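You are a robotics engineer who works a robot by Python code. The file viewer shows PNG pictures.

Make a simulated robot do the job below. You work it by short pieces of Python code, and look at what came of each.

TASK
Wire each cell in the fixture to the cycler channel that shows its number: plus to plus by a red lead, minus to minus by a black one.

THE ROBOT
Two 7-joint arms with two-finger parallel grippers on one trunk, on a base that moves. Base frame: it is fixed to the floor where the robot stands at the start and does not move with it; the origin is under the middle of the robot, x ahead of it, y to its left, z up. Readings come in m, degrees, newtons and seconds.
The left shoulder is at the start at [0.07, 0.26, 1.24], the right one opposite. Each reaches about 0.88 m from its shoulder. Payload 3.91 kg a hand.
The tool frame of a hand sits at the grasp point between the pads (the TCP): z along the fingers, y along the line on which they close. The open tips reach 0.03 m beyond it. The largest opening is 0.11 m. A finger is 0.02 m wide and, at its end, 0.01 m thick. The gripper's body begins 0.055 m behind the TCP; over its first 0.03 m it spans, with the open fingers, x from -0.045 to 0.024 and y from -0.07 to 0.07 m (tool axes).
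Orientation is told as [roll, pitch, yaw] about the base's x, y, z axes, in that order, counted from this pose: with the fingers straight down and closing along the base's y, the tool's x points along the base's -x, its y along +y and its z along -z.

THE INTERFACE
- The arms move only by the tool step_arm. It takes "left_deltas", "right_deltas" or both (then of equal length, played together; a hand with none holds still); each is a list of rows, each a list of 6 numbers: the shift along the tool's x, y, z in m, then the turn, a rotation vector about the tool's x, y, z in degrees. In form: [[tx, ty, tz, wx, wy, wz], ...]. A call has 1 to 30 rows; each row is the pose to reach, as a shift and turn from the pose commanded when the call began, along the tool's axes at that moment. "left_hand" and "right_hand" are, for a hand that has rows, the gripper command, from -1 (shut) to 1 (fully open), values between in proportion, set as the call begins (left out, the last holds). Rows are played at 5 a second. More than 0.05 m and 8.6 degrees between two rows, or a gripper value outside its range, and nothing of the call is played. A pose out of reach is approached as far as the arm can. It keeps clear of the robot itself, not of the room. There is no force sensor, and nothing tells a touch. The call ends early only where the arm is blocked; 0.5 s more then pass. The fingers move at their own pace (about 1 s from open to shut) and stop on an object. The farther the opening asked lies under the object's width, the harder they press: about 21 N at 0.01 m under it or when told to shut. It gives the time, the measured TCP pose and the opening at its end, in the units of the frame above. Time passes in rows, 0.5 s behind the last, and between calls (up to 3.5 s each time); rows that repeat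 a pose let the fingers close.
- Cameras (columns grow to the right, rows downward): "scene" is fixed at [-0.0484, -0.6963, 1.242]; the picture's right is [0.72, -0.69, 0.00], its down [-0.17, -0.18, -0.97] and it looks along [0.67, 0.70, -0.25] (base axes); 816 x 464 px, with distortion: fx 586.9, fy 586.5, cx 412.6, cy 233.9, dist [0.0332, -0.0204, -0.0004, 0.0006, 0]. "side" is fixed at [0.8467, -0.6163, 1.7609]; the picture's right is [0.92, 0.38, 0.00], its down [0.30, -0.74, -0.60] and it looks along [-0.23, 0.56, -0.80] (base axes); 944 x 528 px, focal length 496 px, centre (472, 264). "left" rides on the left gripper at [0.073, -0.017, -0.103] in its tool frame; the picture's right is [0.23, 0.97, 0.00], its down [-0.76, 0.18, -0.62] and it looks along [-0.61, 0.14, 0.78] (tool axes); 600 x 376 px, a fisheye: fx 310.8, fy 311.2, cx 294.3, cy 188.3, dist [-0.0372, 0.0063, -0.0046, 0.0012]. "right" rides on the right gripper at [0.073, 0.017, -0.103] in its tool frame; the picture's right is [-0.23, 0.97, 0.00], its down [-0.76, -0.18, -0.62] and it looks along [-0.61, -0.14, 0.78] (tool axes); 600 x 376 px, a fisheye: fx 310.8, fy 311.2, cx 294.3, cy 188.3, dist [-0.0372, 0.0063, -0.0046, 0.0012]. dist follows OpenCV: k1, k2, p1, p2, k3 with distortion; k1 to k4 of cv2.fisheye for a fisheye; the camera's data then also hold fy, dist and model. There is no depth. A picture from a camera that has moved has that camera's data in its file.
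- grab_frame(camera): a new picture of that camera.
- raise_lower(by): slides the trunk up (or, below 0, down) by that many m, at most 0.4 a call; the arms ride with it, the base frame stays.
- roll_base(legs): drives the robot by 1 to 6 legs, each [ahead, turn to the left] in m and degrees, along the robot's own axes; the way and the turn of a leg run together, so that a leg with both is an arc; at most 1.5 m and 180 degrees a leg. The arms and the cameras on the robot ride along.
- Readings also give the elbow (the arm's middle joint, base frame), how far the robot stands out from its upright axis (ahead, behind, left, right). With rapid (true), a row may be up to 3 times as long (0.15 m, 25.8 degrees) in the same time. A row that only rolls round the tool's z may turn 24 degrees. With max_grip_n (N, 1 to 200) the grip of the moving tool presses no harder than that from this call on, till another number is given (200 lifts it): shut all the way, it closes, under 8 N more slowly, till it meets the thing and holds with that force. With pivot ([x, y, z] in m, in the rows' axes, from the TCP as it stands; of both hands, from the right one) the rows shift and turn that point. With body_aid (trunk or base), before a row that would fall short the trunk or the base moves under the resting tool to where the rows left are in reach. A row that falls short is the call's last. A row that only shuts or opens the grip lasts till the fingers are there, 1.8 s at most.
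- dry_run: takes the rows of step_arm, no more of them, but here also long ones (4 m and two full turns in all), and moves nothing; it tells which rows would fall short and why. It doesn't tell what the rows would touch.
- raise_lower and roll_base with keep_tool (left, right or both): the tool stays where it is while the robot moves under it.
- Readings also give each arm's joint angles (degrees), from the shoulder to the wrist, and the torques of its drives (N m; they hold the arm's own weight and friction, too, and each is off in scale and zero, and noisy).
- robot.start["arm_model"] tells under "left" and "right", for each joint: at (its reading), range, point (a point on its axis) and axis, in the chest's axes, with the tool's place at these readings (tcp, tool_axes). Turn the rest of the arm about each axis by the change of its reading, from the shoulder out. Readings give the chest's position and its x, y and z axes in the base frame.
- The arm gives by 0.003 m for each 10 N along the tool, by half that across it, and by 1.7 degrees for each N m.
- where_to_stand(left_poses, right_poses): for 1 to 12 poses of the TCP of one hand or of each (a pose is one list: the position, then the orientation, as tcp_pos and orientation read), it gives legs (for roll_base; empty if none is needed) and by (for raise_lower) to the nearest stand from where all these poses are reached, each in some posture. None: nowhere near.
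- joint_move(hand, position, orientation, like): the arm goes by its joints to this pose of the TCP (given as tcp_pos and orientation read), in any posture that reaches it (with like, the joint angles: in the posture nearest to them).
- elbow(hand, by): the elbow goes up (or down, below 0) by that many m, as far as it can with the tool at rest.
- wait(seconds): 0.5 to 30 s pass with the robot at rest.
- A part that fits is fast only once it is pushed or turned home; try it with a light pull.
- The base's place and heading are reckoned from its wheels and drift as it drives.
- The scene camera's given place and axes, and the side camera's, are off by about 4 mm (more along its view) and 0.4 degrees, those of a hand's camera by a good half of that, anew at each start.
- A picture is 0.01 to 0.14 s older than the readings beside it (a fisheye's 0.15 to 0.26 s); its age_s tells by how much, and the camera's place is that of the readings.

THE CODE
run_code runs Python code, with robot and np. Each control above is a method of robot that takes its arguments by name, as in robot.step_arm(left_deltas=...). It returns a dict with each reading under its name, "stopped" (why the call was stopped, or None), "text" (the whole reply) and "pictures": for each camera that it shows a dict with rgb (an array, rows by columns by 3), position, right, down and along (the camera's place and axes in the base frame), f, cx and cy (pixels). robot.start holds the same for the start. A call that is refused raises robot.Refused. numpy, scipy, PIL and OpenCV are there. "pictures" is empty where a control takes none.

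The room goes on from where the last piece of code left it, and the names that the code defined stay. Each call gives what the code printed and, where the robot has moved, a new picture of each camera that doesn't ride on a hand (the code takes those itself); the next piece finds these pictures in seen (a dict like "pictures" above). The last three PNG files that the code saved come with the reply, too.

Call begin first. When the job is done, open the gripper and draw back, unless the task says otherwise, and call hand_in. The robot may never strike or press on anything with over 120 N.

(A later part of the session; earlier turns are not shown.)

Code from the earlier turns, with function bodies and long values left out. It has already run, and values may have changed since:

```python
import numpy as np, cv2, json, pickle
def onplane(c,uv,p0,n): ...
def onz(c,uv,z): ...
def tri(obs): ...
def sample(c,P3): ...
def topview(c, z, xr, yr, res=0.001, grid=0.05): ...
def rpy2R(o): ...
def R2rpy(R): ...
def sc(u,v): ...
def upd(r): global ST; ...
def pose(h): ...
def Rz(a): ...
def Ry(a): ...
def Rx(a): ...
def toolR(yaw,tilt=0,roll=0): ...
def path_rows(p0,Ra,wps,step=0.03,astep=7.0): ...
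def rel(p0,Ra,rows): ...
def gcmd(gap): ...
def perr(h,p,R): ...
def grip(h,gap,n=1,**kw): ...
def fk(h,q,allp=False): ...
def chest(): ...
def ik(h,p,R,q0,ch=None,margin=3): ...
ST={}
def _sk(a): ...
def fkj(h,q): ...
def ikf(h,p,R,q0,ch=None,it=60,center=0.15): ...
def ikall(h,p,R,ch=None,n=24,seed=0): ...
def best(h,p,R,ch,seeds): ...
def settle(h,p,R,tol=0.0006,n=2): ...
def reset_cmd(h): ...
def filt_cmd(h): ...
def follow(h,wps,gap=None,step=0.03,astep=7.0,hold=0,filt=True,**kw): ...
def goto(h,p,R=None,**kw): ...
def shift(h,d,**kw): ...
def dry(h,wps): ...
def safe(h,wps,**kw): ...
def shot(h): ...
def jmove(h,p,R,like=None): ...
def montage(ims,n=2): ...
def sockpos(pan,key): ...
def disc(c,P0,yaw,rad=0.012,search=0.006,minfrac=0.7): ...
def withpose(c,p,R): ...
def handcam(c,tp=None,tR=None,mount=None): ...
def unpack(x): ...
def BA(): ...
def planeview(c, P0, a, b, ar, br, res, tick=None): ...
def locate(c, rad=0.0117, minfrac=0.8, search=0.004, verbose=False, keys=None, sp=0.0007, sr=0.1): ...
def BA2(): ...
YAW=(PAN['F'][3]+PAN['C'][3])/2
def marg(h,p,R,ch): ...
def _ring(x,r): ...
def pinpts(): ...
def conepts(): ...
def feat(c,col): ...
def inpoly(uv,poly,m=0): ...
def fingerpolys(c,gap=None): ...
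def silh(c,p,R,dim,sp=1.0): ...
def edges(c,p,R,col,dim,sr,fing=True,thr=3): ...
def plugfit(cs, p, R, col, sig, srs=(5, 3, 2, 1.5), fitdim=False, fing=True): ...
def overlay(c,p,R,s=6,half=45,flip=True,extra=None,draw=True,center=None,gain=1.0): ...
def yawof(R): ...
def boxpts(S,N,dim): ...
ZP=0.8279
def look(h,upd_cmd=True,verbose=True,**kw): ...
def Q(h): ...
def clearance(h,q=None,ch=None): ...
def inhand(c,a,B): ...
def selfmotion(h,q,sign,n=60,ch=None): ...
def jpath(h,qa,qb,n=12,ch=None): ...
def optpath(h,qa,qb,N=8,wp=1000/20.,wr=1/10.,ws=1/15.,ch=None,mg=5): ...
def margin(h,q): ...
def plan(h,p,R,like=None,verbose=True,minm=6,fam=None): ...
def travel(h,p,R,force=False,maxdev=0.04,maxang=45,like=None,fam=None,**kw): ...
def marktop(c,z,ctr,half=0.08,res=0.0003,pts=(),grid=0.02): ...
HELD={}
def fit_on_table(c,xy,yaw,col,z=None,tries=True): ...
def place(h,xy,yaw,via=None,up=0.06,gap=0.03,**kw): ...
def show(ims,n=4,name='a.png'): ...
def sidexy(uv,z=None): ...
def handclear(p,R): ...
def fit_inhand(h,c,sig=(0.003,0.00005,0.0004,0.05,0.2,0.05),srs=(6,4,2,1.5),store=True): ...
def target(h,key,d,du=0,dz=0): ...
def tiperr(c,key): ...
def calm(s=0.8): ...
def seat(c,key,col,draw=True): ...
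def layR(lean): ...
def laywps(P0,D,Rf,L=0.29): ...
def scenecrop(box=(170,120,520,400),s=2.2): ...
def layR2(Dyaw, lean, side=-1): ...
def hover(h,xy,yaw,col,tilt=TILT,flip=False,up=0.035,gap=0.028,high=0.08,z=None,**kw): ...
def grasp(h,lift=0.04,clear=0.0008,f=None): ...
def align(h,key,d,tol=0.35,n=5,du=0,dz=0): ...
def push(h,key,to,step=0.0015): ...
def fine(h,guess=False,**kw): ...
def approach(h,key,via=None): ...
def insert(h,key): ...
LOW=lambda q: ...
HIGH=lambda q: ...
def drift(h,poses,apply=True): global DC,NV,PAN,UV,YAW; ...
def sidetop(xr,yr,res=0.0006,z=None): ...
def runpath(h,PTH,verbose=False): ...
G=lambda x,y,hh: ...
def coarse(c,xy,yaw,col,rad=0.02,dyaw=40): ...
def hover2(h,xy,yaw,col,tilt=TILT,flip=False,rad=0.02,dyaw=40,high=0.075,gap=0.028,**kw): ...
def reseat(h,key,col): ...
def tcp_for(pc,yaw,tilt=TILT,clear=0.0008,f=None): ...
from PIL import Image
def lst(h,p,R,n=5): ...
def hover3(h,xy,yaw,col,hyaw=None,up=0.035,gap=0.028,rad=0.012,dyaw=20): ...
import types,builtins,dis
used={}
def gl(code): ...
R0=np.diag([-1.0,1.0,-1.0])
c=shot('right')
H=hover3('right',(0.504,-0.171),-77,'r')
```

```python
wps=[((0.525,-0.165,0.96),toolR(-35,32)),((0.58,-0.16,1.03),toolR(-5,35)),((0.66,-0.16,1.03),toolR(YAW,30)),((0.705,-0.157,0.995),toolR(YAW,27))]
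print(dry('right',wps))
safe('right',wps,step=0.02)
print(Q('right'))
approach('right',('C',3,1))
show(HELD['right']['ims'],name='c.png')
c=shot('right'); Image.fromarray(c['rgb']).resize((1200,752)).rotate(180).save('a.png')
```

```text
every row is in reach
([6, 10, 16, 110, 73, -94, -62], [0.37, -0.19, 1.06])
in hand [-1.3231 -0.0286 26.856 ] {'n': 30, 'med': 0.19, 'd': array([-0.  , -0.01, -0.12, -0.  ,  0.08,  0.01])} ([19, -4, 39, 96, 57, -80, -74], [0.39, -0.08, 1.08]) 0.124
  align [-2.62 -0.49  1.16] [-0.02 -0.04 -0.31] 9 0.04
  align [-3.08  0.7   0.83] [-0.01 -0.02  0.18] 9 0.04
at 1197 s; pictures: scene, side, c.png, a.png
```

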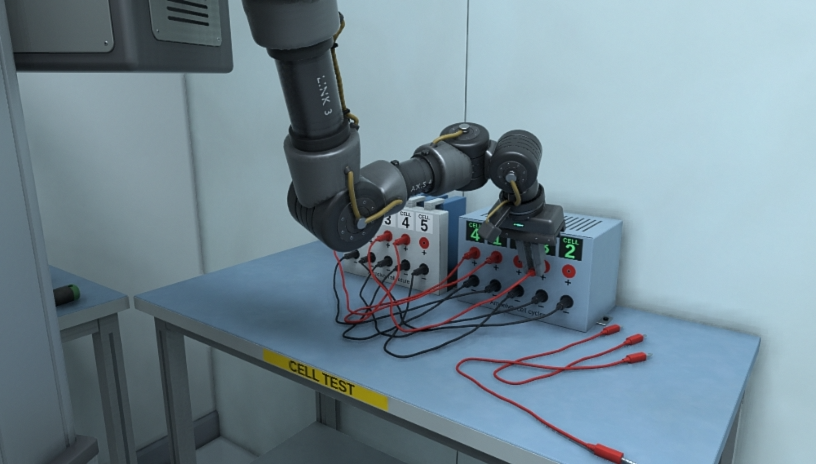

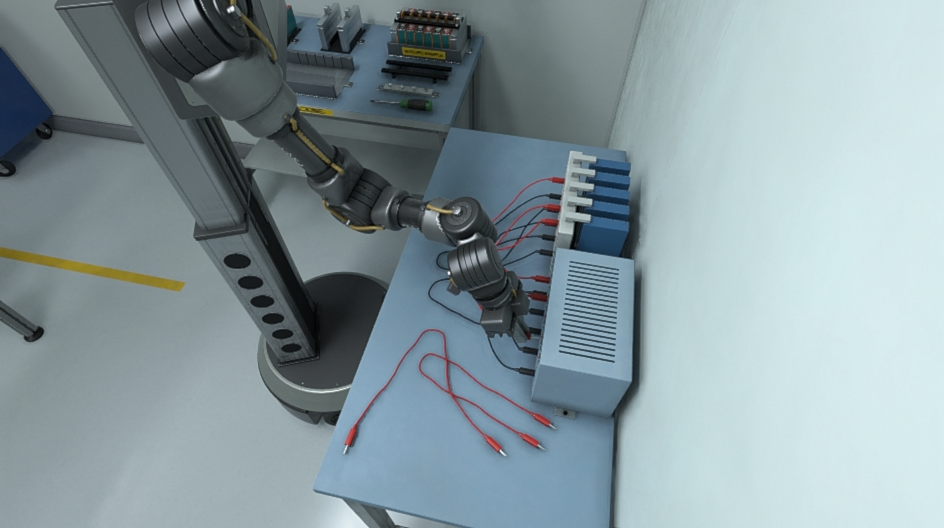

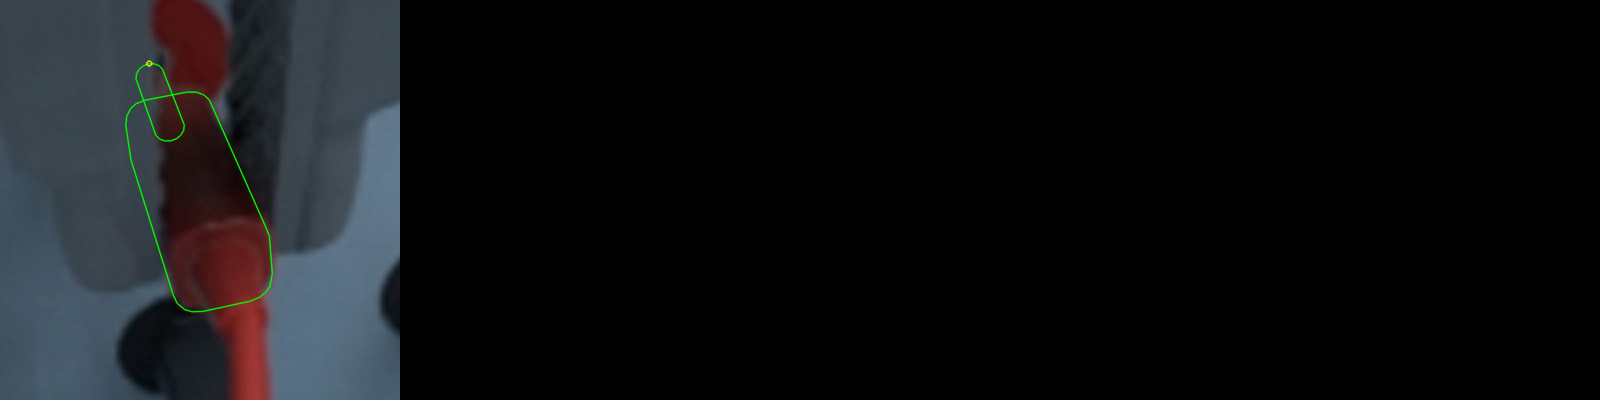

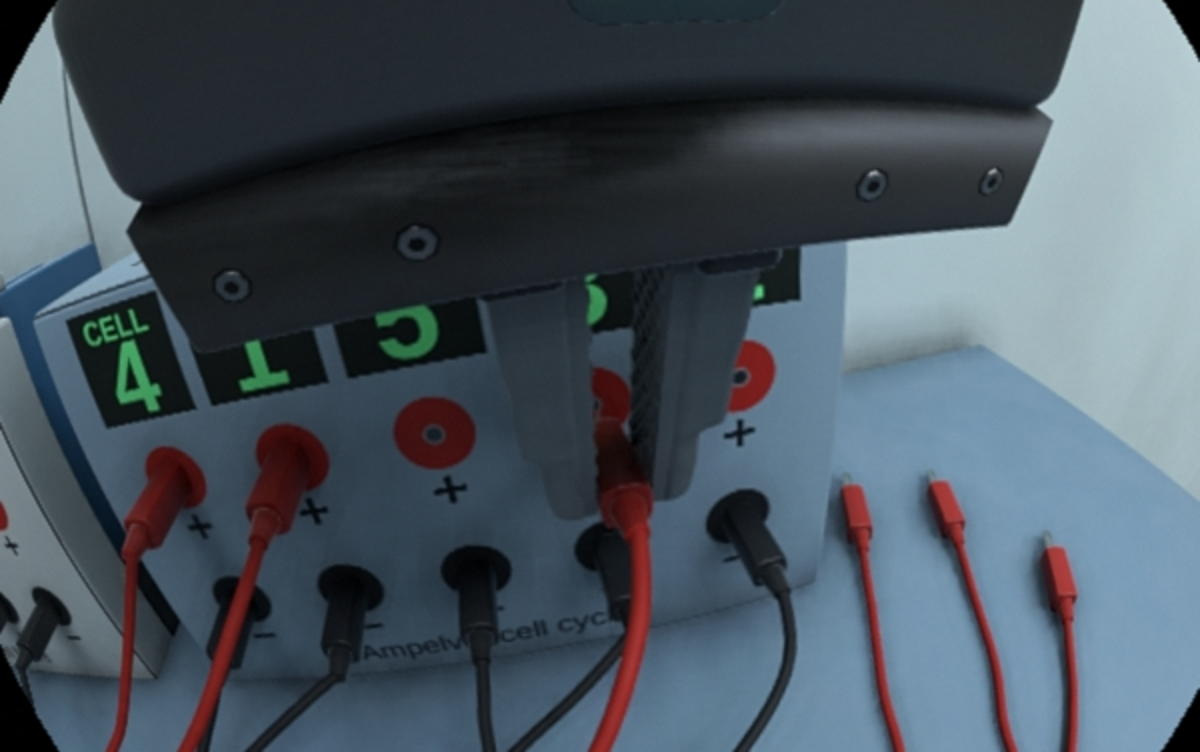

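```python
insert('right',('C',3,1))
print(pose('right')[0],Q('right'))
```

```text
cmd 4.0 is [3.13 0.35 0.87] n 9 slip [0.25 0.03] t6 0.23 gap 0.011
  cmd 11.0 is [9.02 0.31 0.82] n 10 slip [ 0.06 -0.01] t6 0.45 gap 0.011
  cmd 21.0 is [16.28  0.32  0.71] n 10 slip [0.67 0.08] t6 0.65 gap 0.011
  cmd 23.5 is [16.32  0.3   0.64] n 10 slip [0.71 0.08] t6 1.09 gap 0.011
  cmd 14.1 is [16.37  0.33  0.71] n 10 slip [0.71 0.08] t6 0.09 gap 0.011
  cmd 20.8 is [16.33  0.32  0.66] n 10 slip [0.67 0.07] t6 0.41 gap 0.011
  home at 16.3, the pull moved it -0.05, tcp 28.2 from the panel
  seat [ 1.57 -0.1   0.   -3.1   0.13 -1.09] 65 0.18
[ 0.7337 -0.153   1.0062] ([9, 14, 13, 105, 69, -97, -56], [0.41, -0.2, 1.07])
at 1212 s; pictures: scene, side, a.png
```

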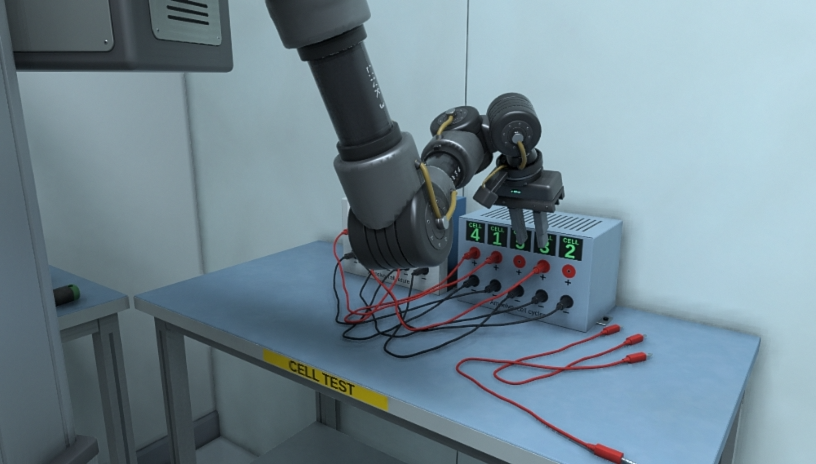

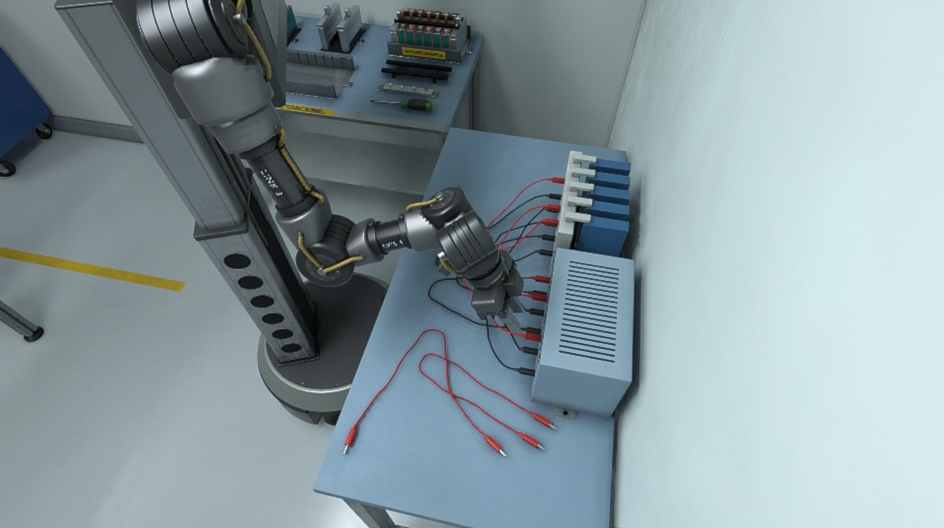

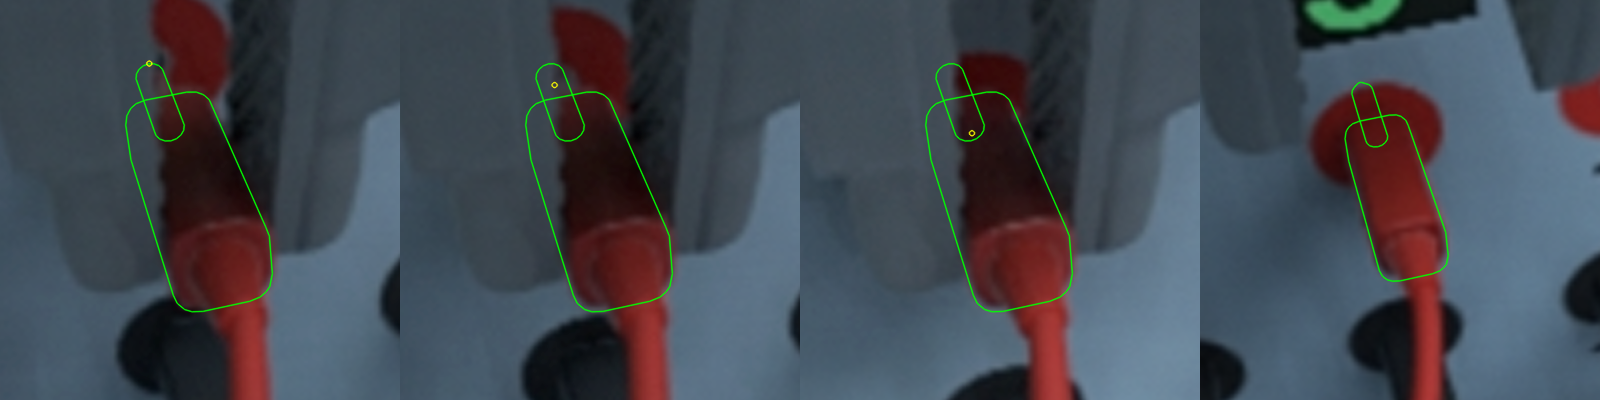

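```python
wps=[((0.70,-0.2,1.0),toolR(5,27)),((0.74,-0.31,0.95),toolR(-17,25))]
print(dry('right',wps))
safe('right',wps,gap=0.028)
H=hover3('right',(0.776,-0.328),-18,'r')
H['a']=H['a']-0.0007*np.array([np.cos(np.radians(H['yaw'])),np.sin(np.radians(H['yaw'])),0])
grasp('right',lift=0.04)
show(H['ims'],name='b.png')
print(Q('right'))
```

```text
every row is in reach
locate right 1 [ 0.35 -0.13  0.45  0.01 -0.   -0.01] 0.0021096349418425705
plug [ 0.7761 -0.331 ] -21.0 {'n': 119, 'med': 0.1, 'd': array([ 0.98,  0.47, -0.  , -0.01, -0.  ,  2.01]), 'frac': 0.87}
grasp: table [ 0.0357  0.     26.1048] n 0 fit [ 0.3115 -0.0449 25.3337] {'n': 34, 'med': 0.15, 'd': array([-0.58, -0.04,  0.58, -0.  ,  0.09,  0.02])} gap 0.0112 0.0111
([28, 4, 71, 78, 38, -60, -56], [0.46, -0.11, 1.11])
at 1222 s; pictures: scene, side, b.png
```

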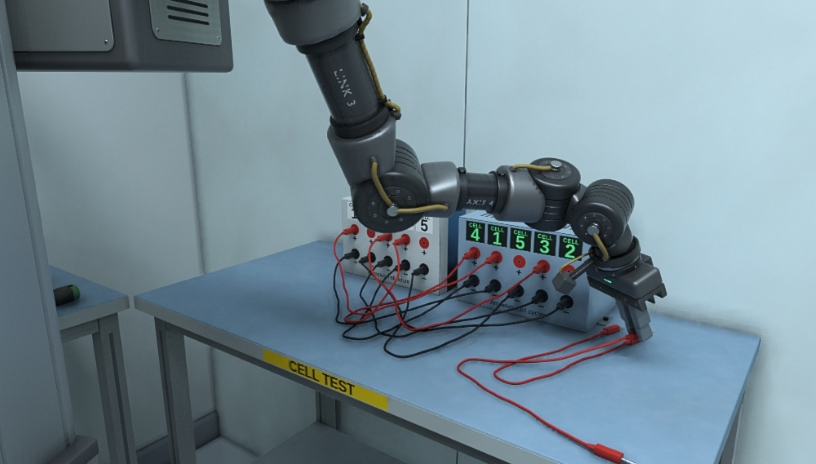

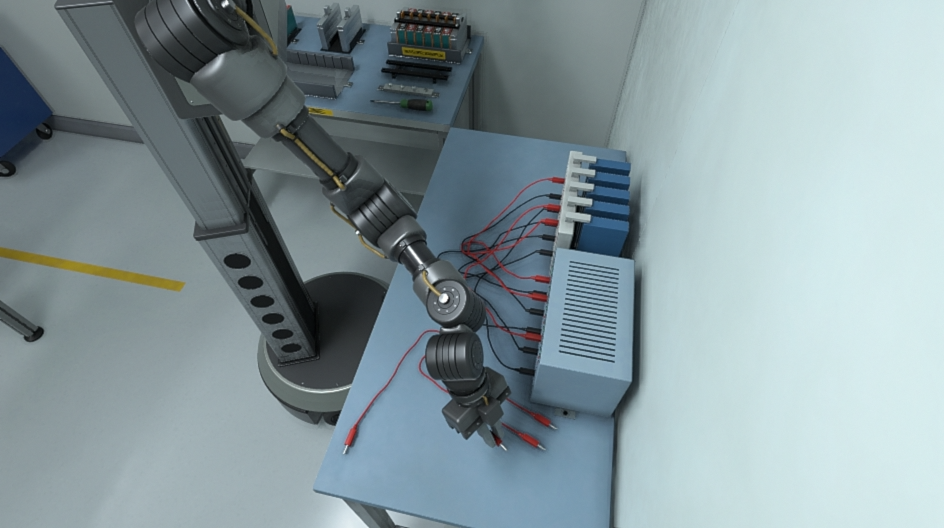

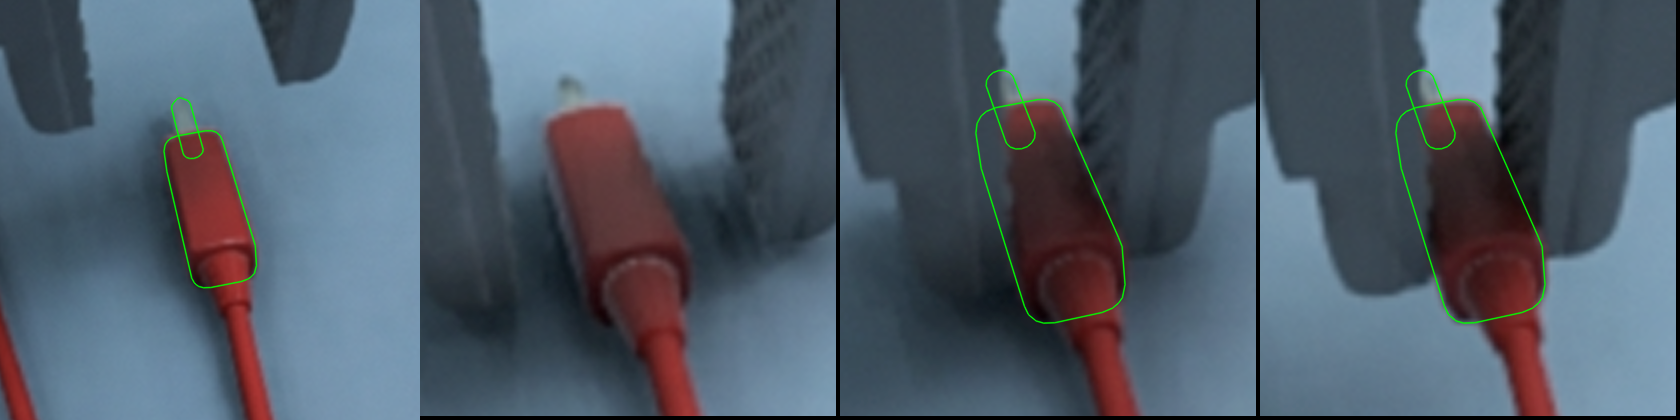

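```python
wps=[((0.75,-0.30,0.98),toolR(-12,25)),((0.73,-0.235,1.03),toolR(0,26)),((0.725,-0.203,1.0),toolR(YAW,26))]
print(dry('right',wps))
safe('right',wps,step=0.02)
calm()
print(Q('right'))
Image.fromarray(scenecrop((400,250,760,464),3)).save('a.png')
```

```text
every row is in reach
([9, 9, 28, 106, 65, -96, -68], [0.39, -0.18, 1.07])
at 1226 s; pictures: scene, side, a.png
```

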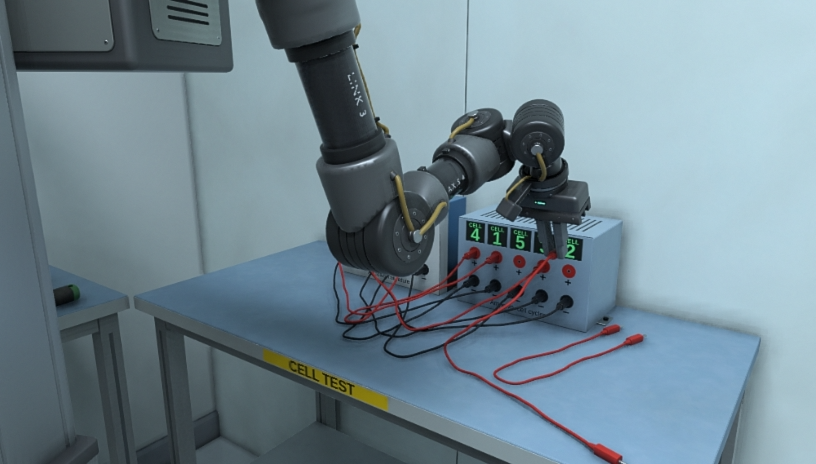

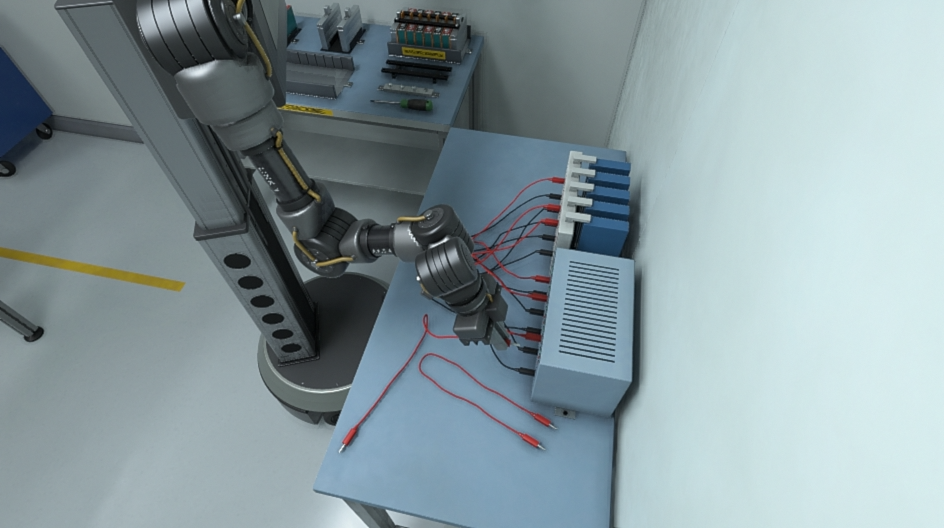

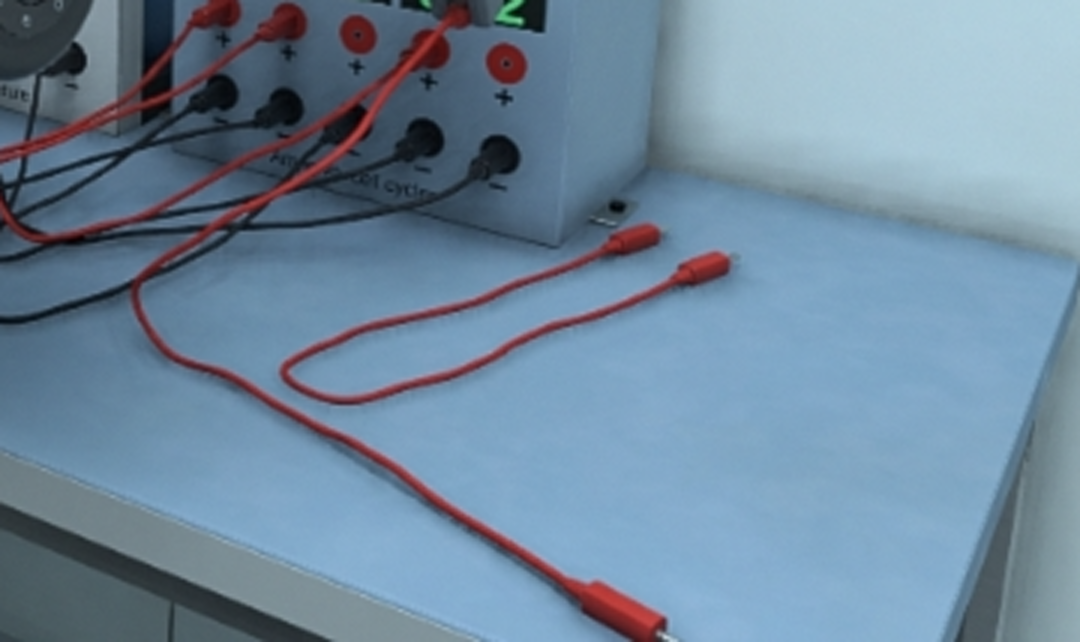

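```python
approach('right',('C',4,1))
show(HELD['right']['ims'],name='c.png')
c=shot('right'); Image.fromarray(c['rgb']).resize((1200,752)).rotate(180).save('a.png')
```

```text
in hand [ 0.4876 -0.0766 25.2051] {'n': 33, 'med': 0.28, 'd': array([-0.21, -0.03,  0.04, -0.  ,  0.09,  0.01])} ([23, -2, 49, 93, 54, -80, -80], [0.42, -0.09, 1.09]) 0.116
  align [-2.94  0.19 -0.11] [ 0.04  0.09 -0.03] 8 0.03
  align [-2.84  0.24  0.73] [ 0.04  0.08 -0.03] 8 0.03
at 1231 s; pictures: scene, side, c.png, a.png
```

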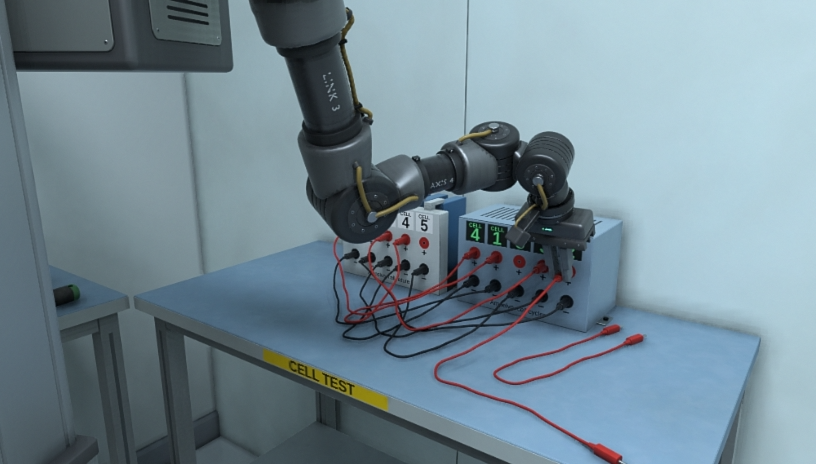

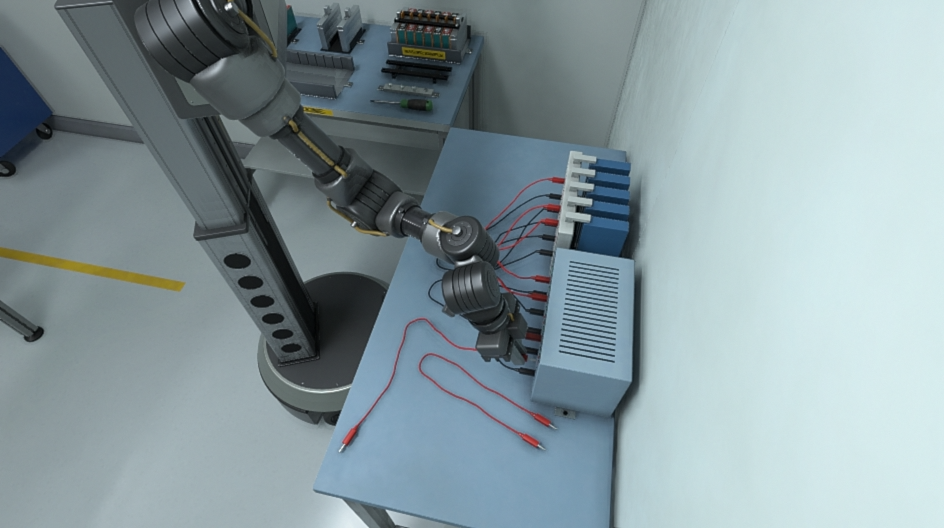

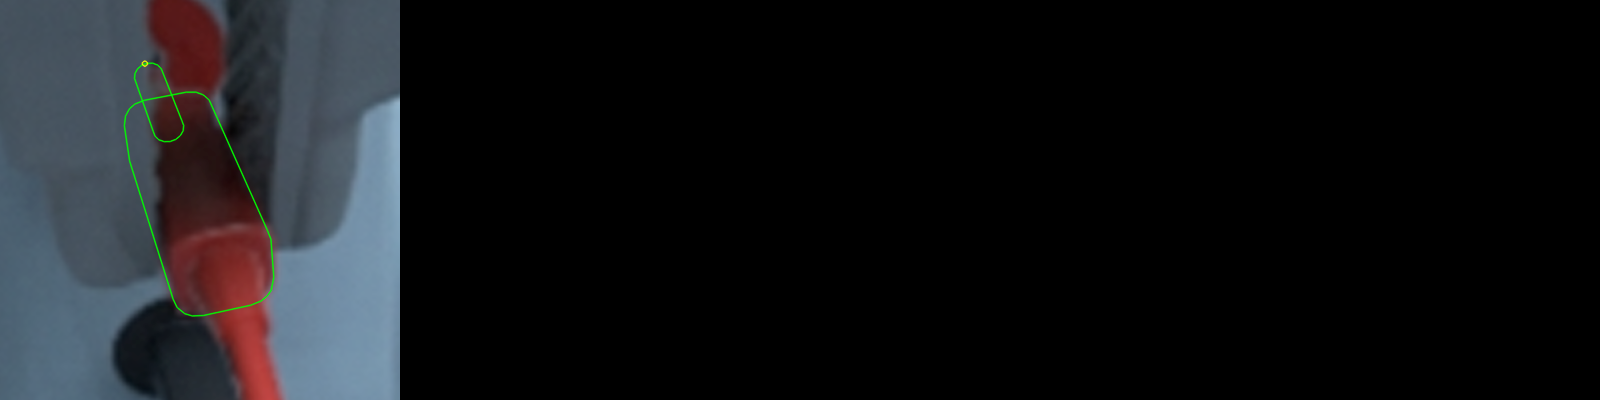

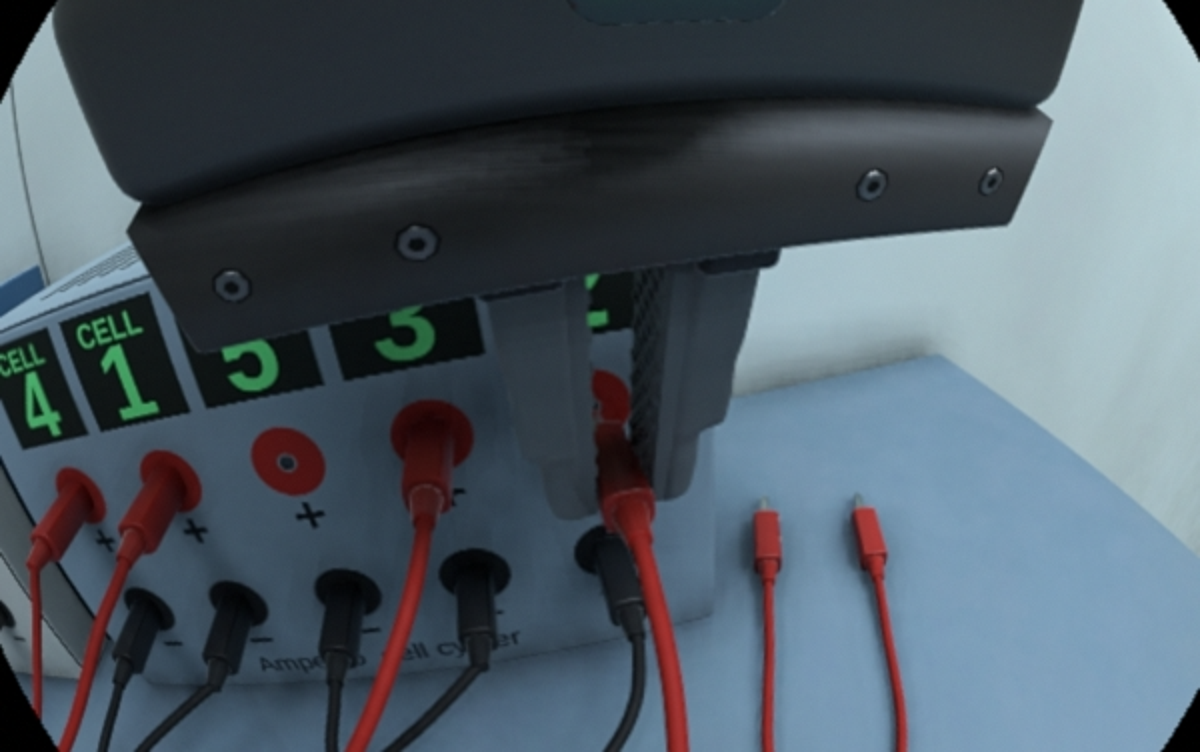

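```python
insert('right',('C',4,1))
print(pose('right')[0],Q('right'))
Image.fromarray(sidetop((0.42,0.92),(-0.52,-0.05),res=0.0006)).save('b.png')
for yaw in (-97,-80):
    p,R=tcp_for(np.array([0.52,-0.418,ZP]),yaw,25); print(yaw); lst('right',p,R,4)
```

```text
cmd 4.0 is [2.85 0.28 0.55] n 8 slip [-0.01  0.07] t6 0.36 gap 0.0111
  cmd 11.0 is [9.5  0.33 0.48] n 8 slip [-0.  0.] t6 0.29 gap 0.0111
  cmd 21.0 is [16.32  0.31  0.46] n 9 slip [0.15 0.12] t6 0.72 gap 0.0111
  cmd 23.5 is [16.36  0.31  0.41] n 9 slip [0.11 0.13] t6 0.85 gap 0.0111
  cmd 14.2 is [16.32  0.34  0.49] n 8 slip [0.15 0.13] t6 -0.05 gap 0.0111
  cmd 20.9 is [16.25  0.28  0.52] n 8 slip [0.15 0.12] t6 0.43 gap 0.0111
  home at 16.4, the pull moved it 0.04, tcp 26.0 from the panel
  seat [ 1.   -0.17  0.03 -4.34  0.06 -1.61] 61 0.1
[ 0.7425 -0.1993  1.0063] ([11, 12, 24, 102, 68, -97, -67], [0.41, -0.19, 1.08])
-97
    [array([  23.48,   72.13,  -89.28,   94.12,  -49.33,  -33.93, -117.66]), 34.67, array([ 0.53, -0.42,  1.3 ])]
    [array([   4.17,   71.  ,  -62.3 ,   93.31,  -55.19,  -37.61, -123.07]), 28.81, array([ 0.5 , -0.44,  1.28])]
    [array([-24.46,  14.11,  41.43,  95.86, -32.92, -87.68, 128.62]), 27.32, array([ 0.24, -0.34,  1.09])]
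    [array([-25.52,  13.01,  34.79,  97.22,  -0.12, -87.84, 102.62]), 27.16, array([ 0.23, -0.33,  1.09])]
-80
    [array([  21.37,   73.26,  -91.71,   98.43,  -40.74,  -42.76, -134.57]), 37.43, array([ 0.52, -0.43,  1.3 ])]
    [array([-29.6 ,  11.8 ,  33.9 , 100.31,  -0.17, -79.83,  89.27]), 34.8, array([ 0.2 , -0.34,  1.1 ])]
    [array([-31.85,  18.84,  34.56,  98.9 , -35.26, -78.36, 126.09]), 34.15, array([ 0.22, -0.38,  1.12])]
    [array([   2.55,   72.65,  -66.68,   98.02,  -44.78,  -45.16, -139.9 ]), 32.1, array([ 0.5 , -0.45,  1.29])]
at 1248 s; pictures: scene, side, a.png, b.png
```

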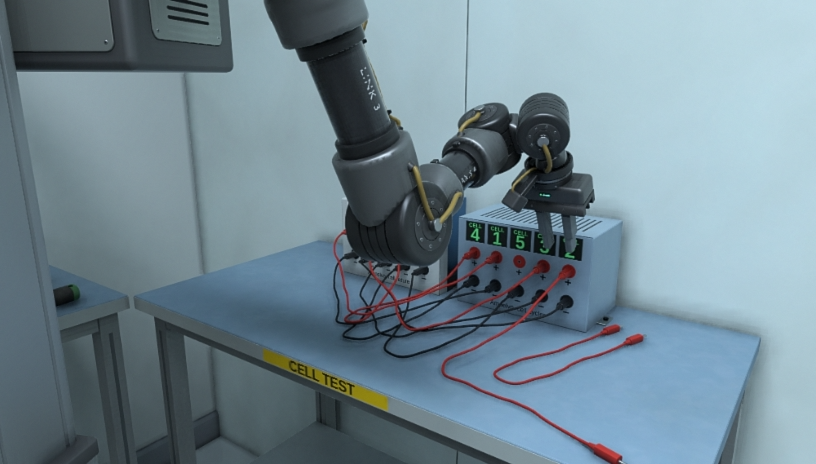

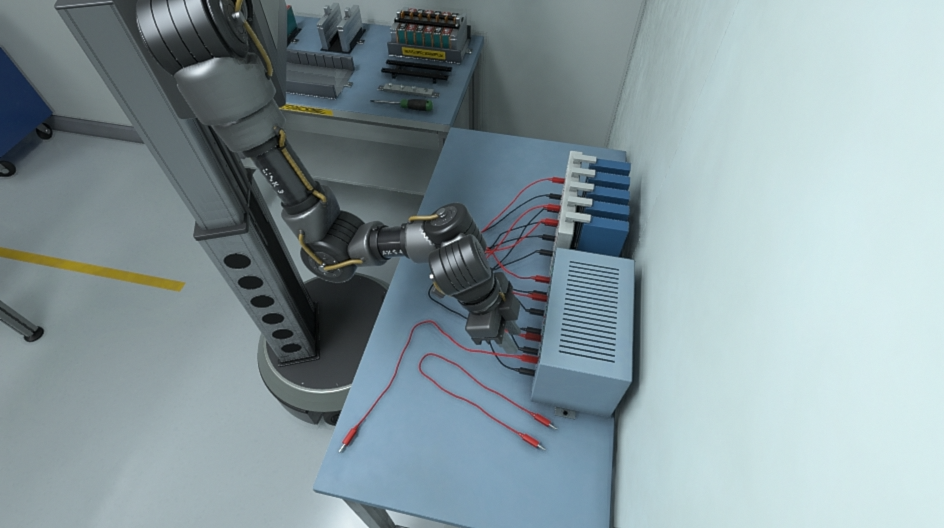

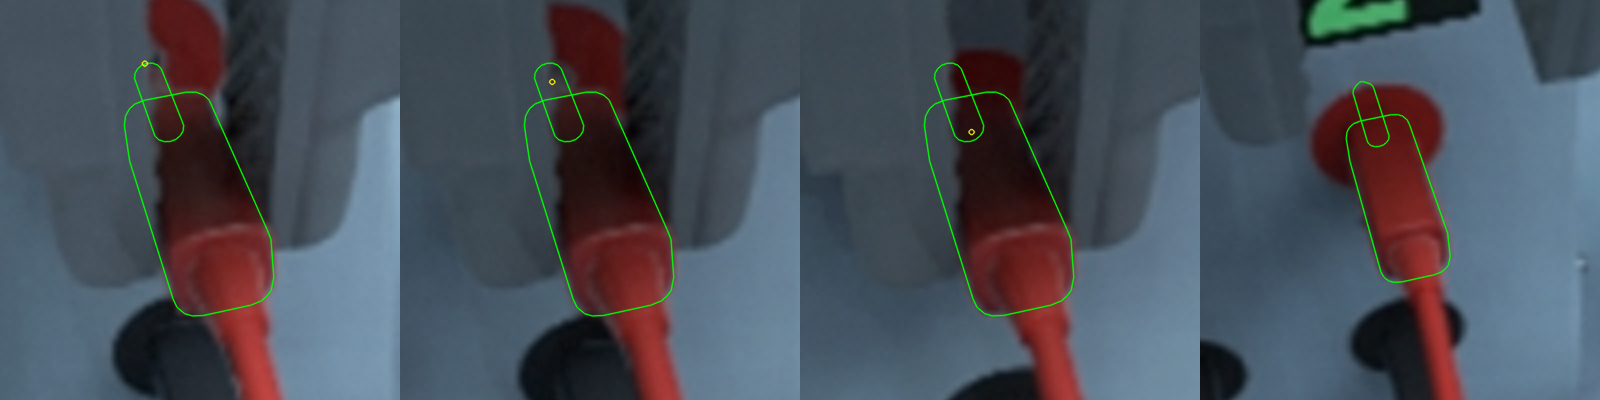

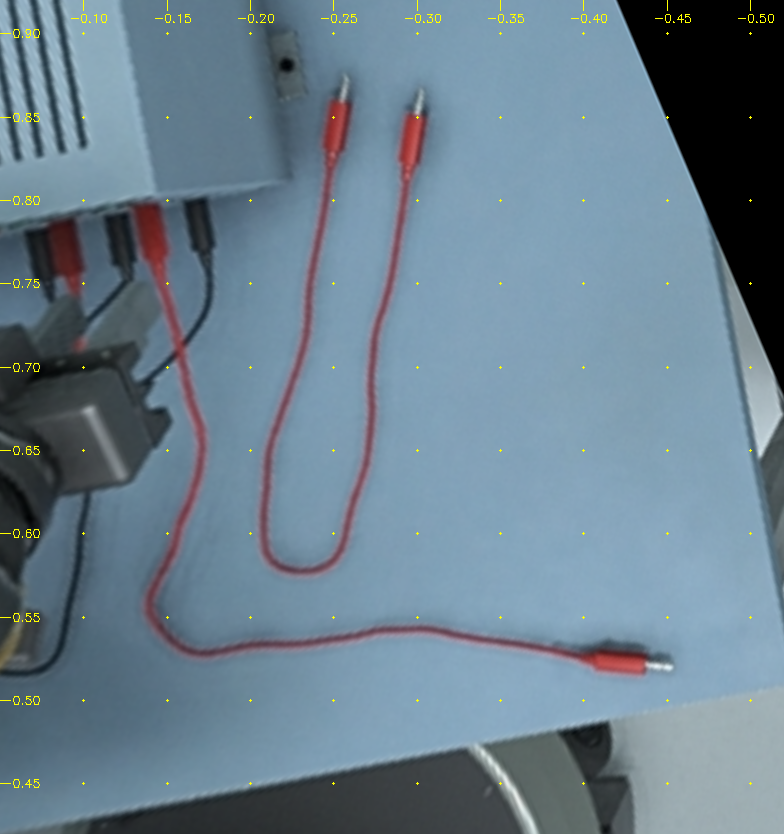

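```python
wps=[((0.68,-0.24,1.0),toolR(-10,28)),((0.58,-0.35,0.96),toolR(-55,27)),((0.525,-0.405,0.91),toolR(-95,25))]
print(dry('right',wps))
safe('right',wps,gap=0.028)
print(Q('right'))
H=hover3('right',(0.522,-0.419),-95,'r')
H['a']=H['a']-0.0007*np.array([np.cos(np.radians(H['yaw'])),np.sin(np.radians(H['yaw'])),0])
grasp('right',lift=0.04)
show(H['ims'],name='b.png')
print(Q('right'))
```

```text
every row is in reach
([-29, 28, 11, 104, 68, -101, 60], [0.27, -0.39, 1.12])
locate right 0 [0. 0. 0. 0. 0. 0.] None
plug [ 0.5212 -0.4235] -95.7 {'n': 117, 'med': 0.1, 'd': array([-3.46, -0.13, -0.01, -0.02, -0.01, -0.71]), 'frac': 0.87}
grasp: table [ 0.0357  0.     26.1048] n 0 fit [ 0.5075 -0.0461 24.9174] {'n': 34, 'med': 0.11, 'd': array([-0.93, -0.05,  0.88, -0.  ,  0.06,  0.01])} gap 0.011 0.011
([-26, 23, 15, 100, 69, -97, 53], [0.27, -0.37, 1.11])
at 1258 s; pictures: scene, side, b.png
```

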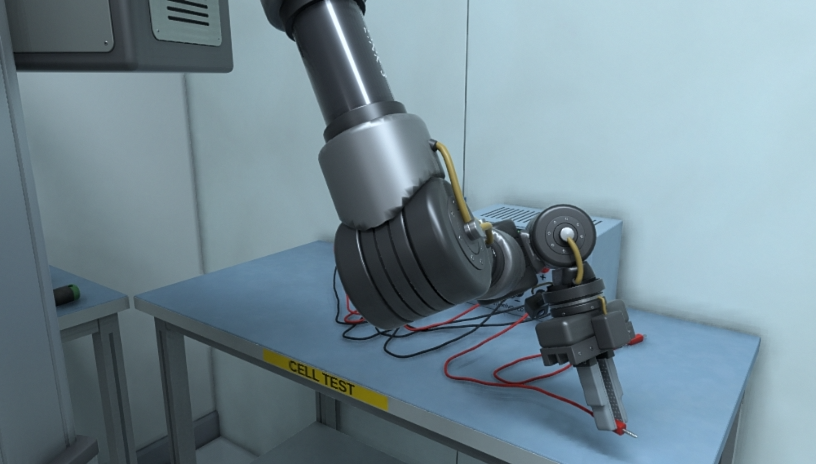

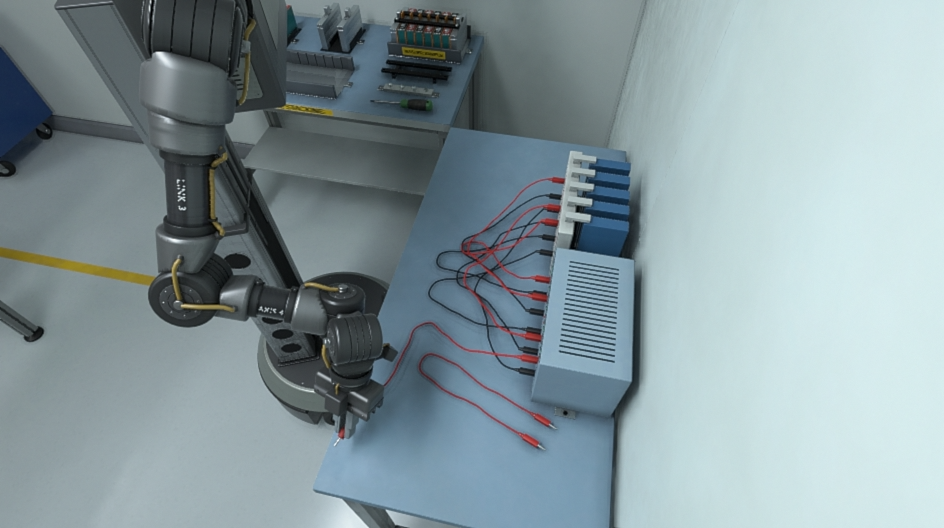

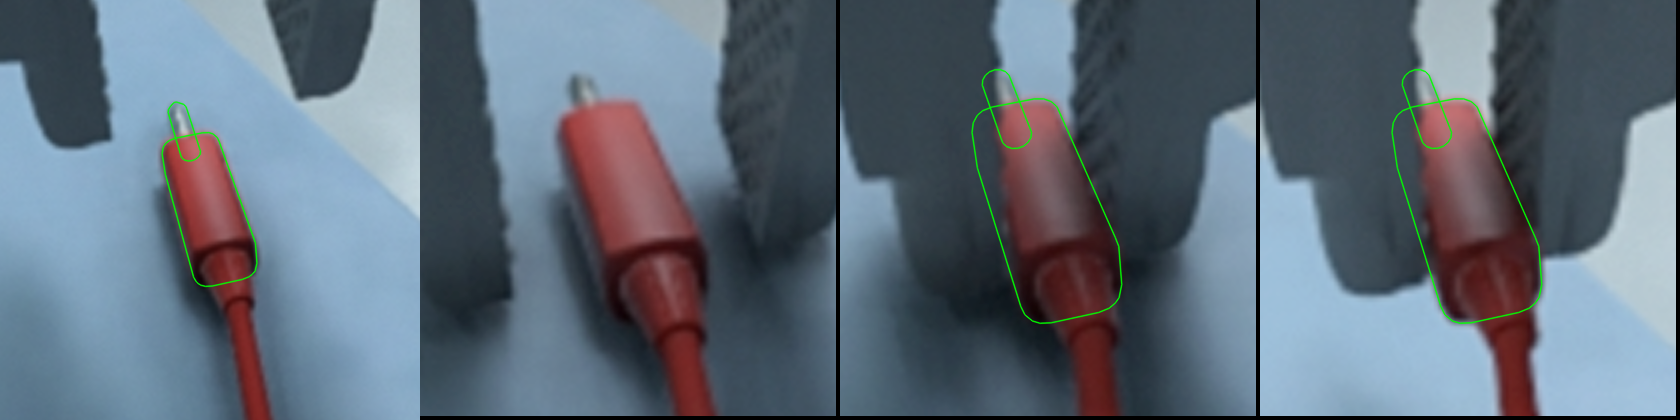

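```python
wps=[((0.53,-0.37,0.985),toolR(-55,32)),((0.55,-0.24,1.05),toolR(-15,40)),((0.57,-0.08,1.07),toolR(10,42)),((0.58,0.07,1.06),toolR(25,38))]
print(dry('right',wps))
safe('right',wps,step=0.02)
calm()
print(Q('right'))
Image.fromarray(scenecrop((280,180,660,420),3)).save('a.png')
```

```text
right hand would fall short: row 3 (row 3: joint 4 at its end (1 is at the shoulder); short by 0.111 m and 18.0 degrees; another posture of the arm reaches the last pose; with body_aid the robot looks for a place from which the rows are in reach)
Traceback (most recent call last):
  File "code167", line 3, in <module>
    safe('right',wps,step=0.02)
    ~~~~^^^^^^^^^^^^^^^^^^^^^^^
RuntimeError: right hand would fall short: row 3 (row 3: joint 4 at its end (1 is at the shoulder); short by 0.111 m and 18.0 degrees; another posture of the arm reaches the last pose; with body_aid the robot looks for a place from which the rows are in reach)
at 1258 s; pictures: scene, side
```

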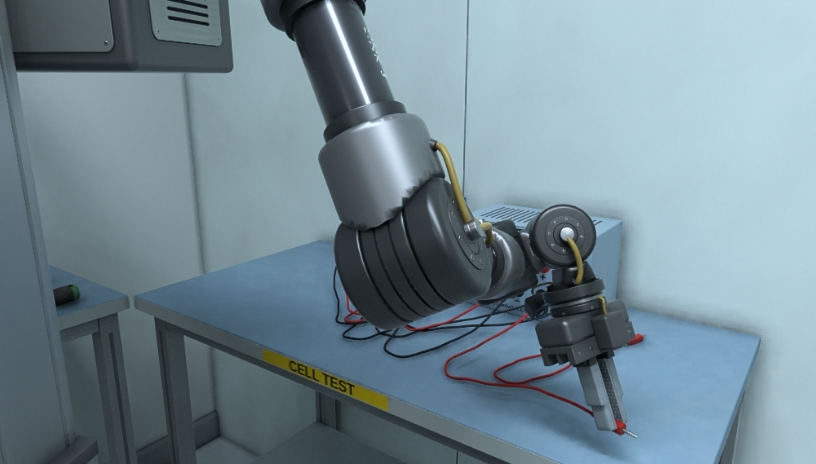

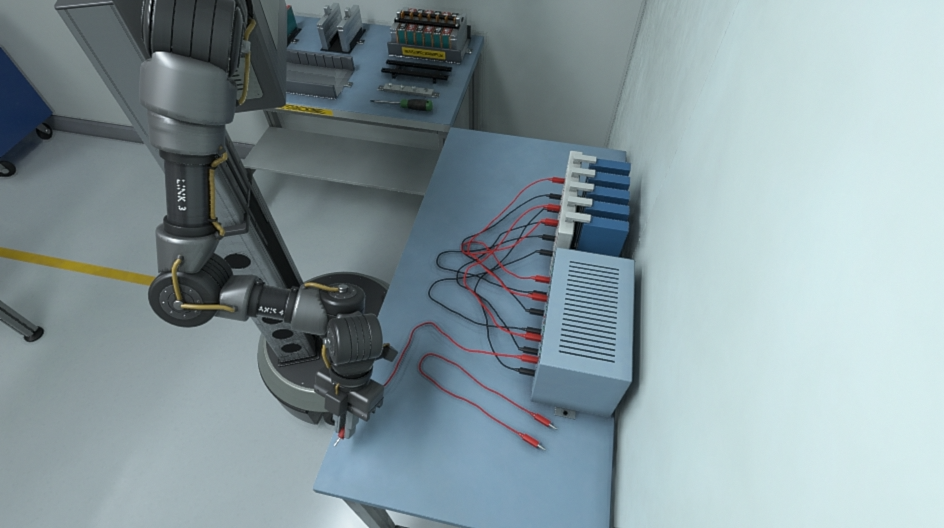

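```python
cands=[]
for x_,z_,t_ in [(0.56,1.02,34),(0.58,1.03,34),(0.60,1.04,35),(0.58,1.01,30),(0.62,1.04,33)]:
    w=[((0.54,-0.37,0.975),toolR(-55,30)),((x_,-0.24,z_-0.01),toolR(-15,t_)),((x_,-0.08,z_),toolR(10,t_+2)),((x_+0.01,0.07,z_),toolR(25,t_))]
    cands.append(w); print(x_,z_,t_,dry('right',w)[:140])
```

```text
0.56 1.02 34 every row is in reach
0.58 1.03 34 every row is in reach
0.6 1.04 35 every row is in reach
0.58 1.01 30 every row is in reach
0.62 1.04 33 every row is in reach
at 1258 s; pictures: scene, side
```

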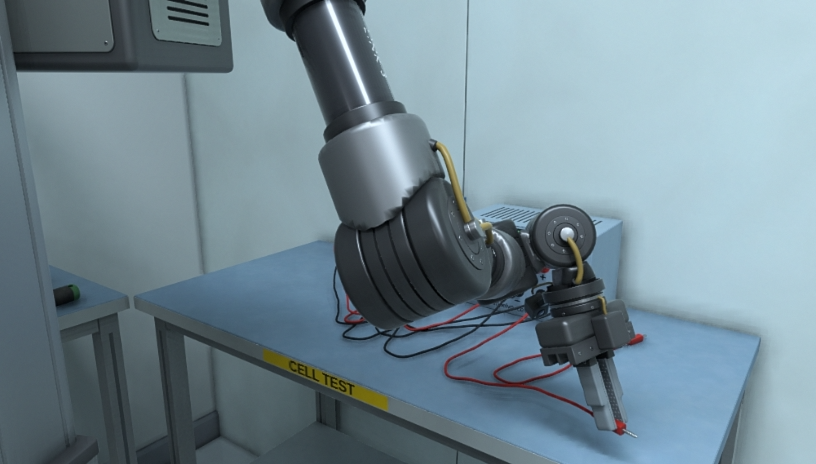

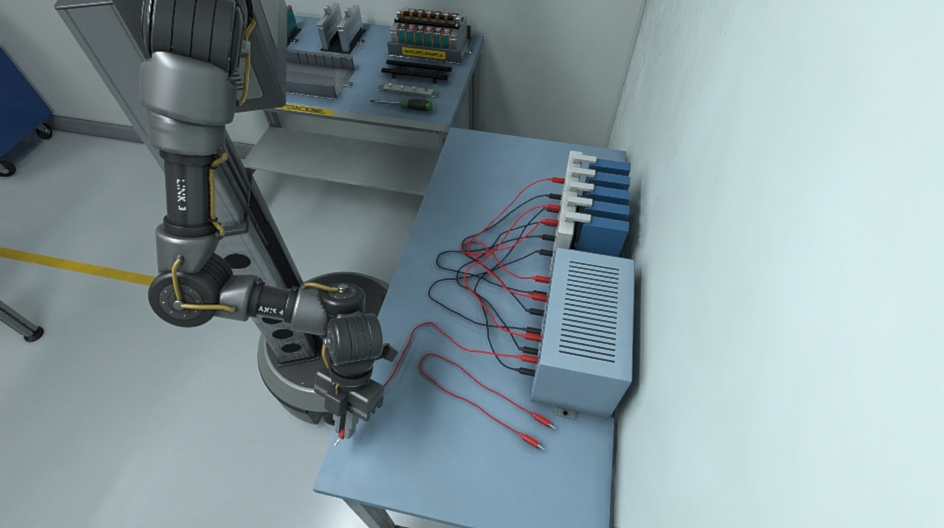

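```python
safe('right',cands[1],step=0.02)
calm()
print(Q('right'))
Image.fromarray(scenecrop((280,180,660,420),3)).save('a.png')
```

```text
([5, 24, -28, 124, 4, -92, 40], [0.4, -0.26, 1.08])
at 1267 s; pictures: scene, side, a.png
```

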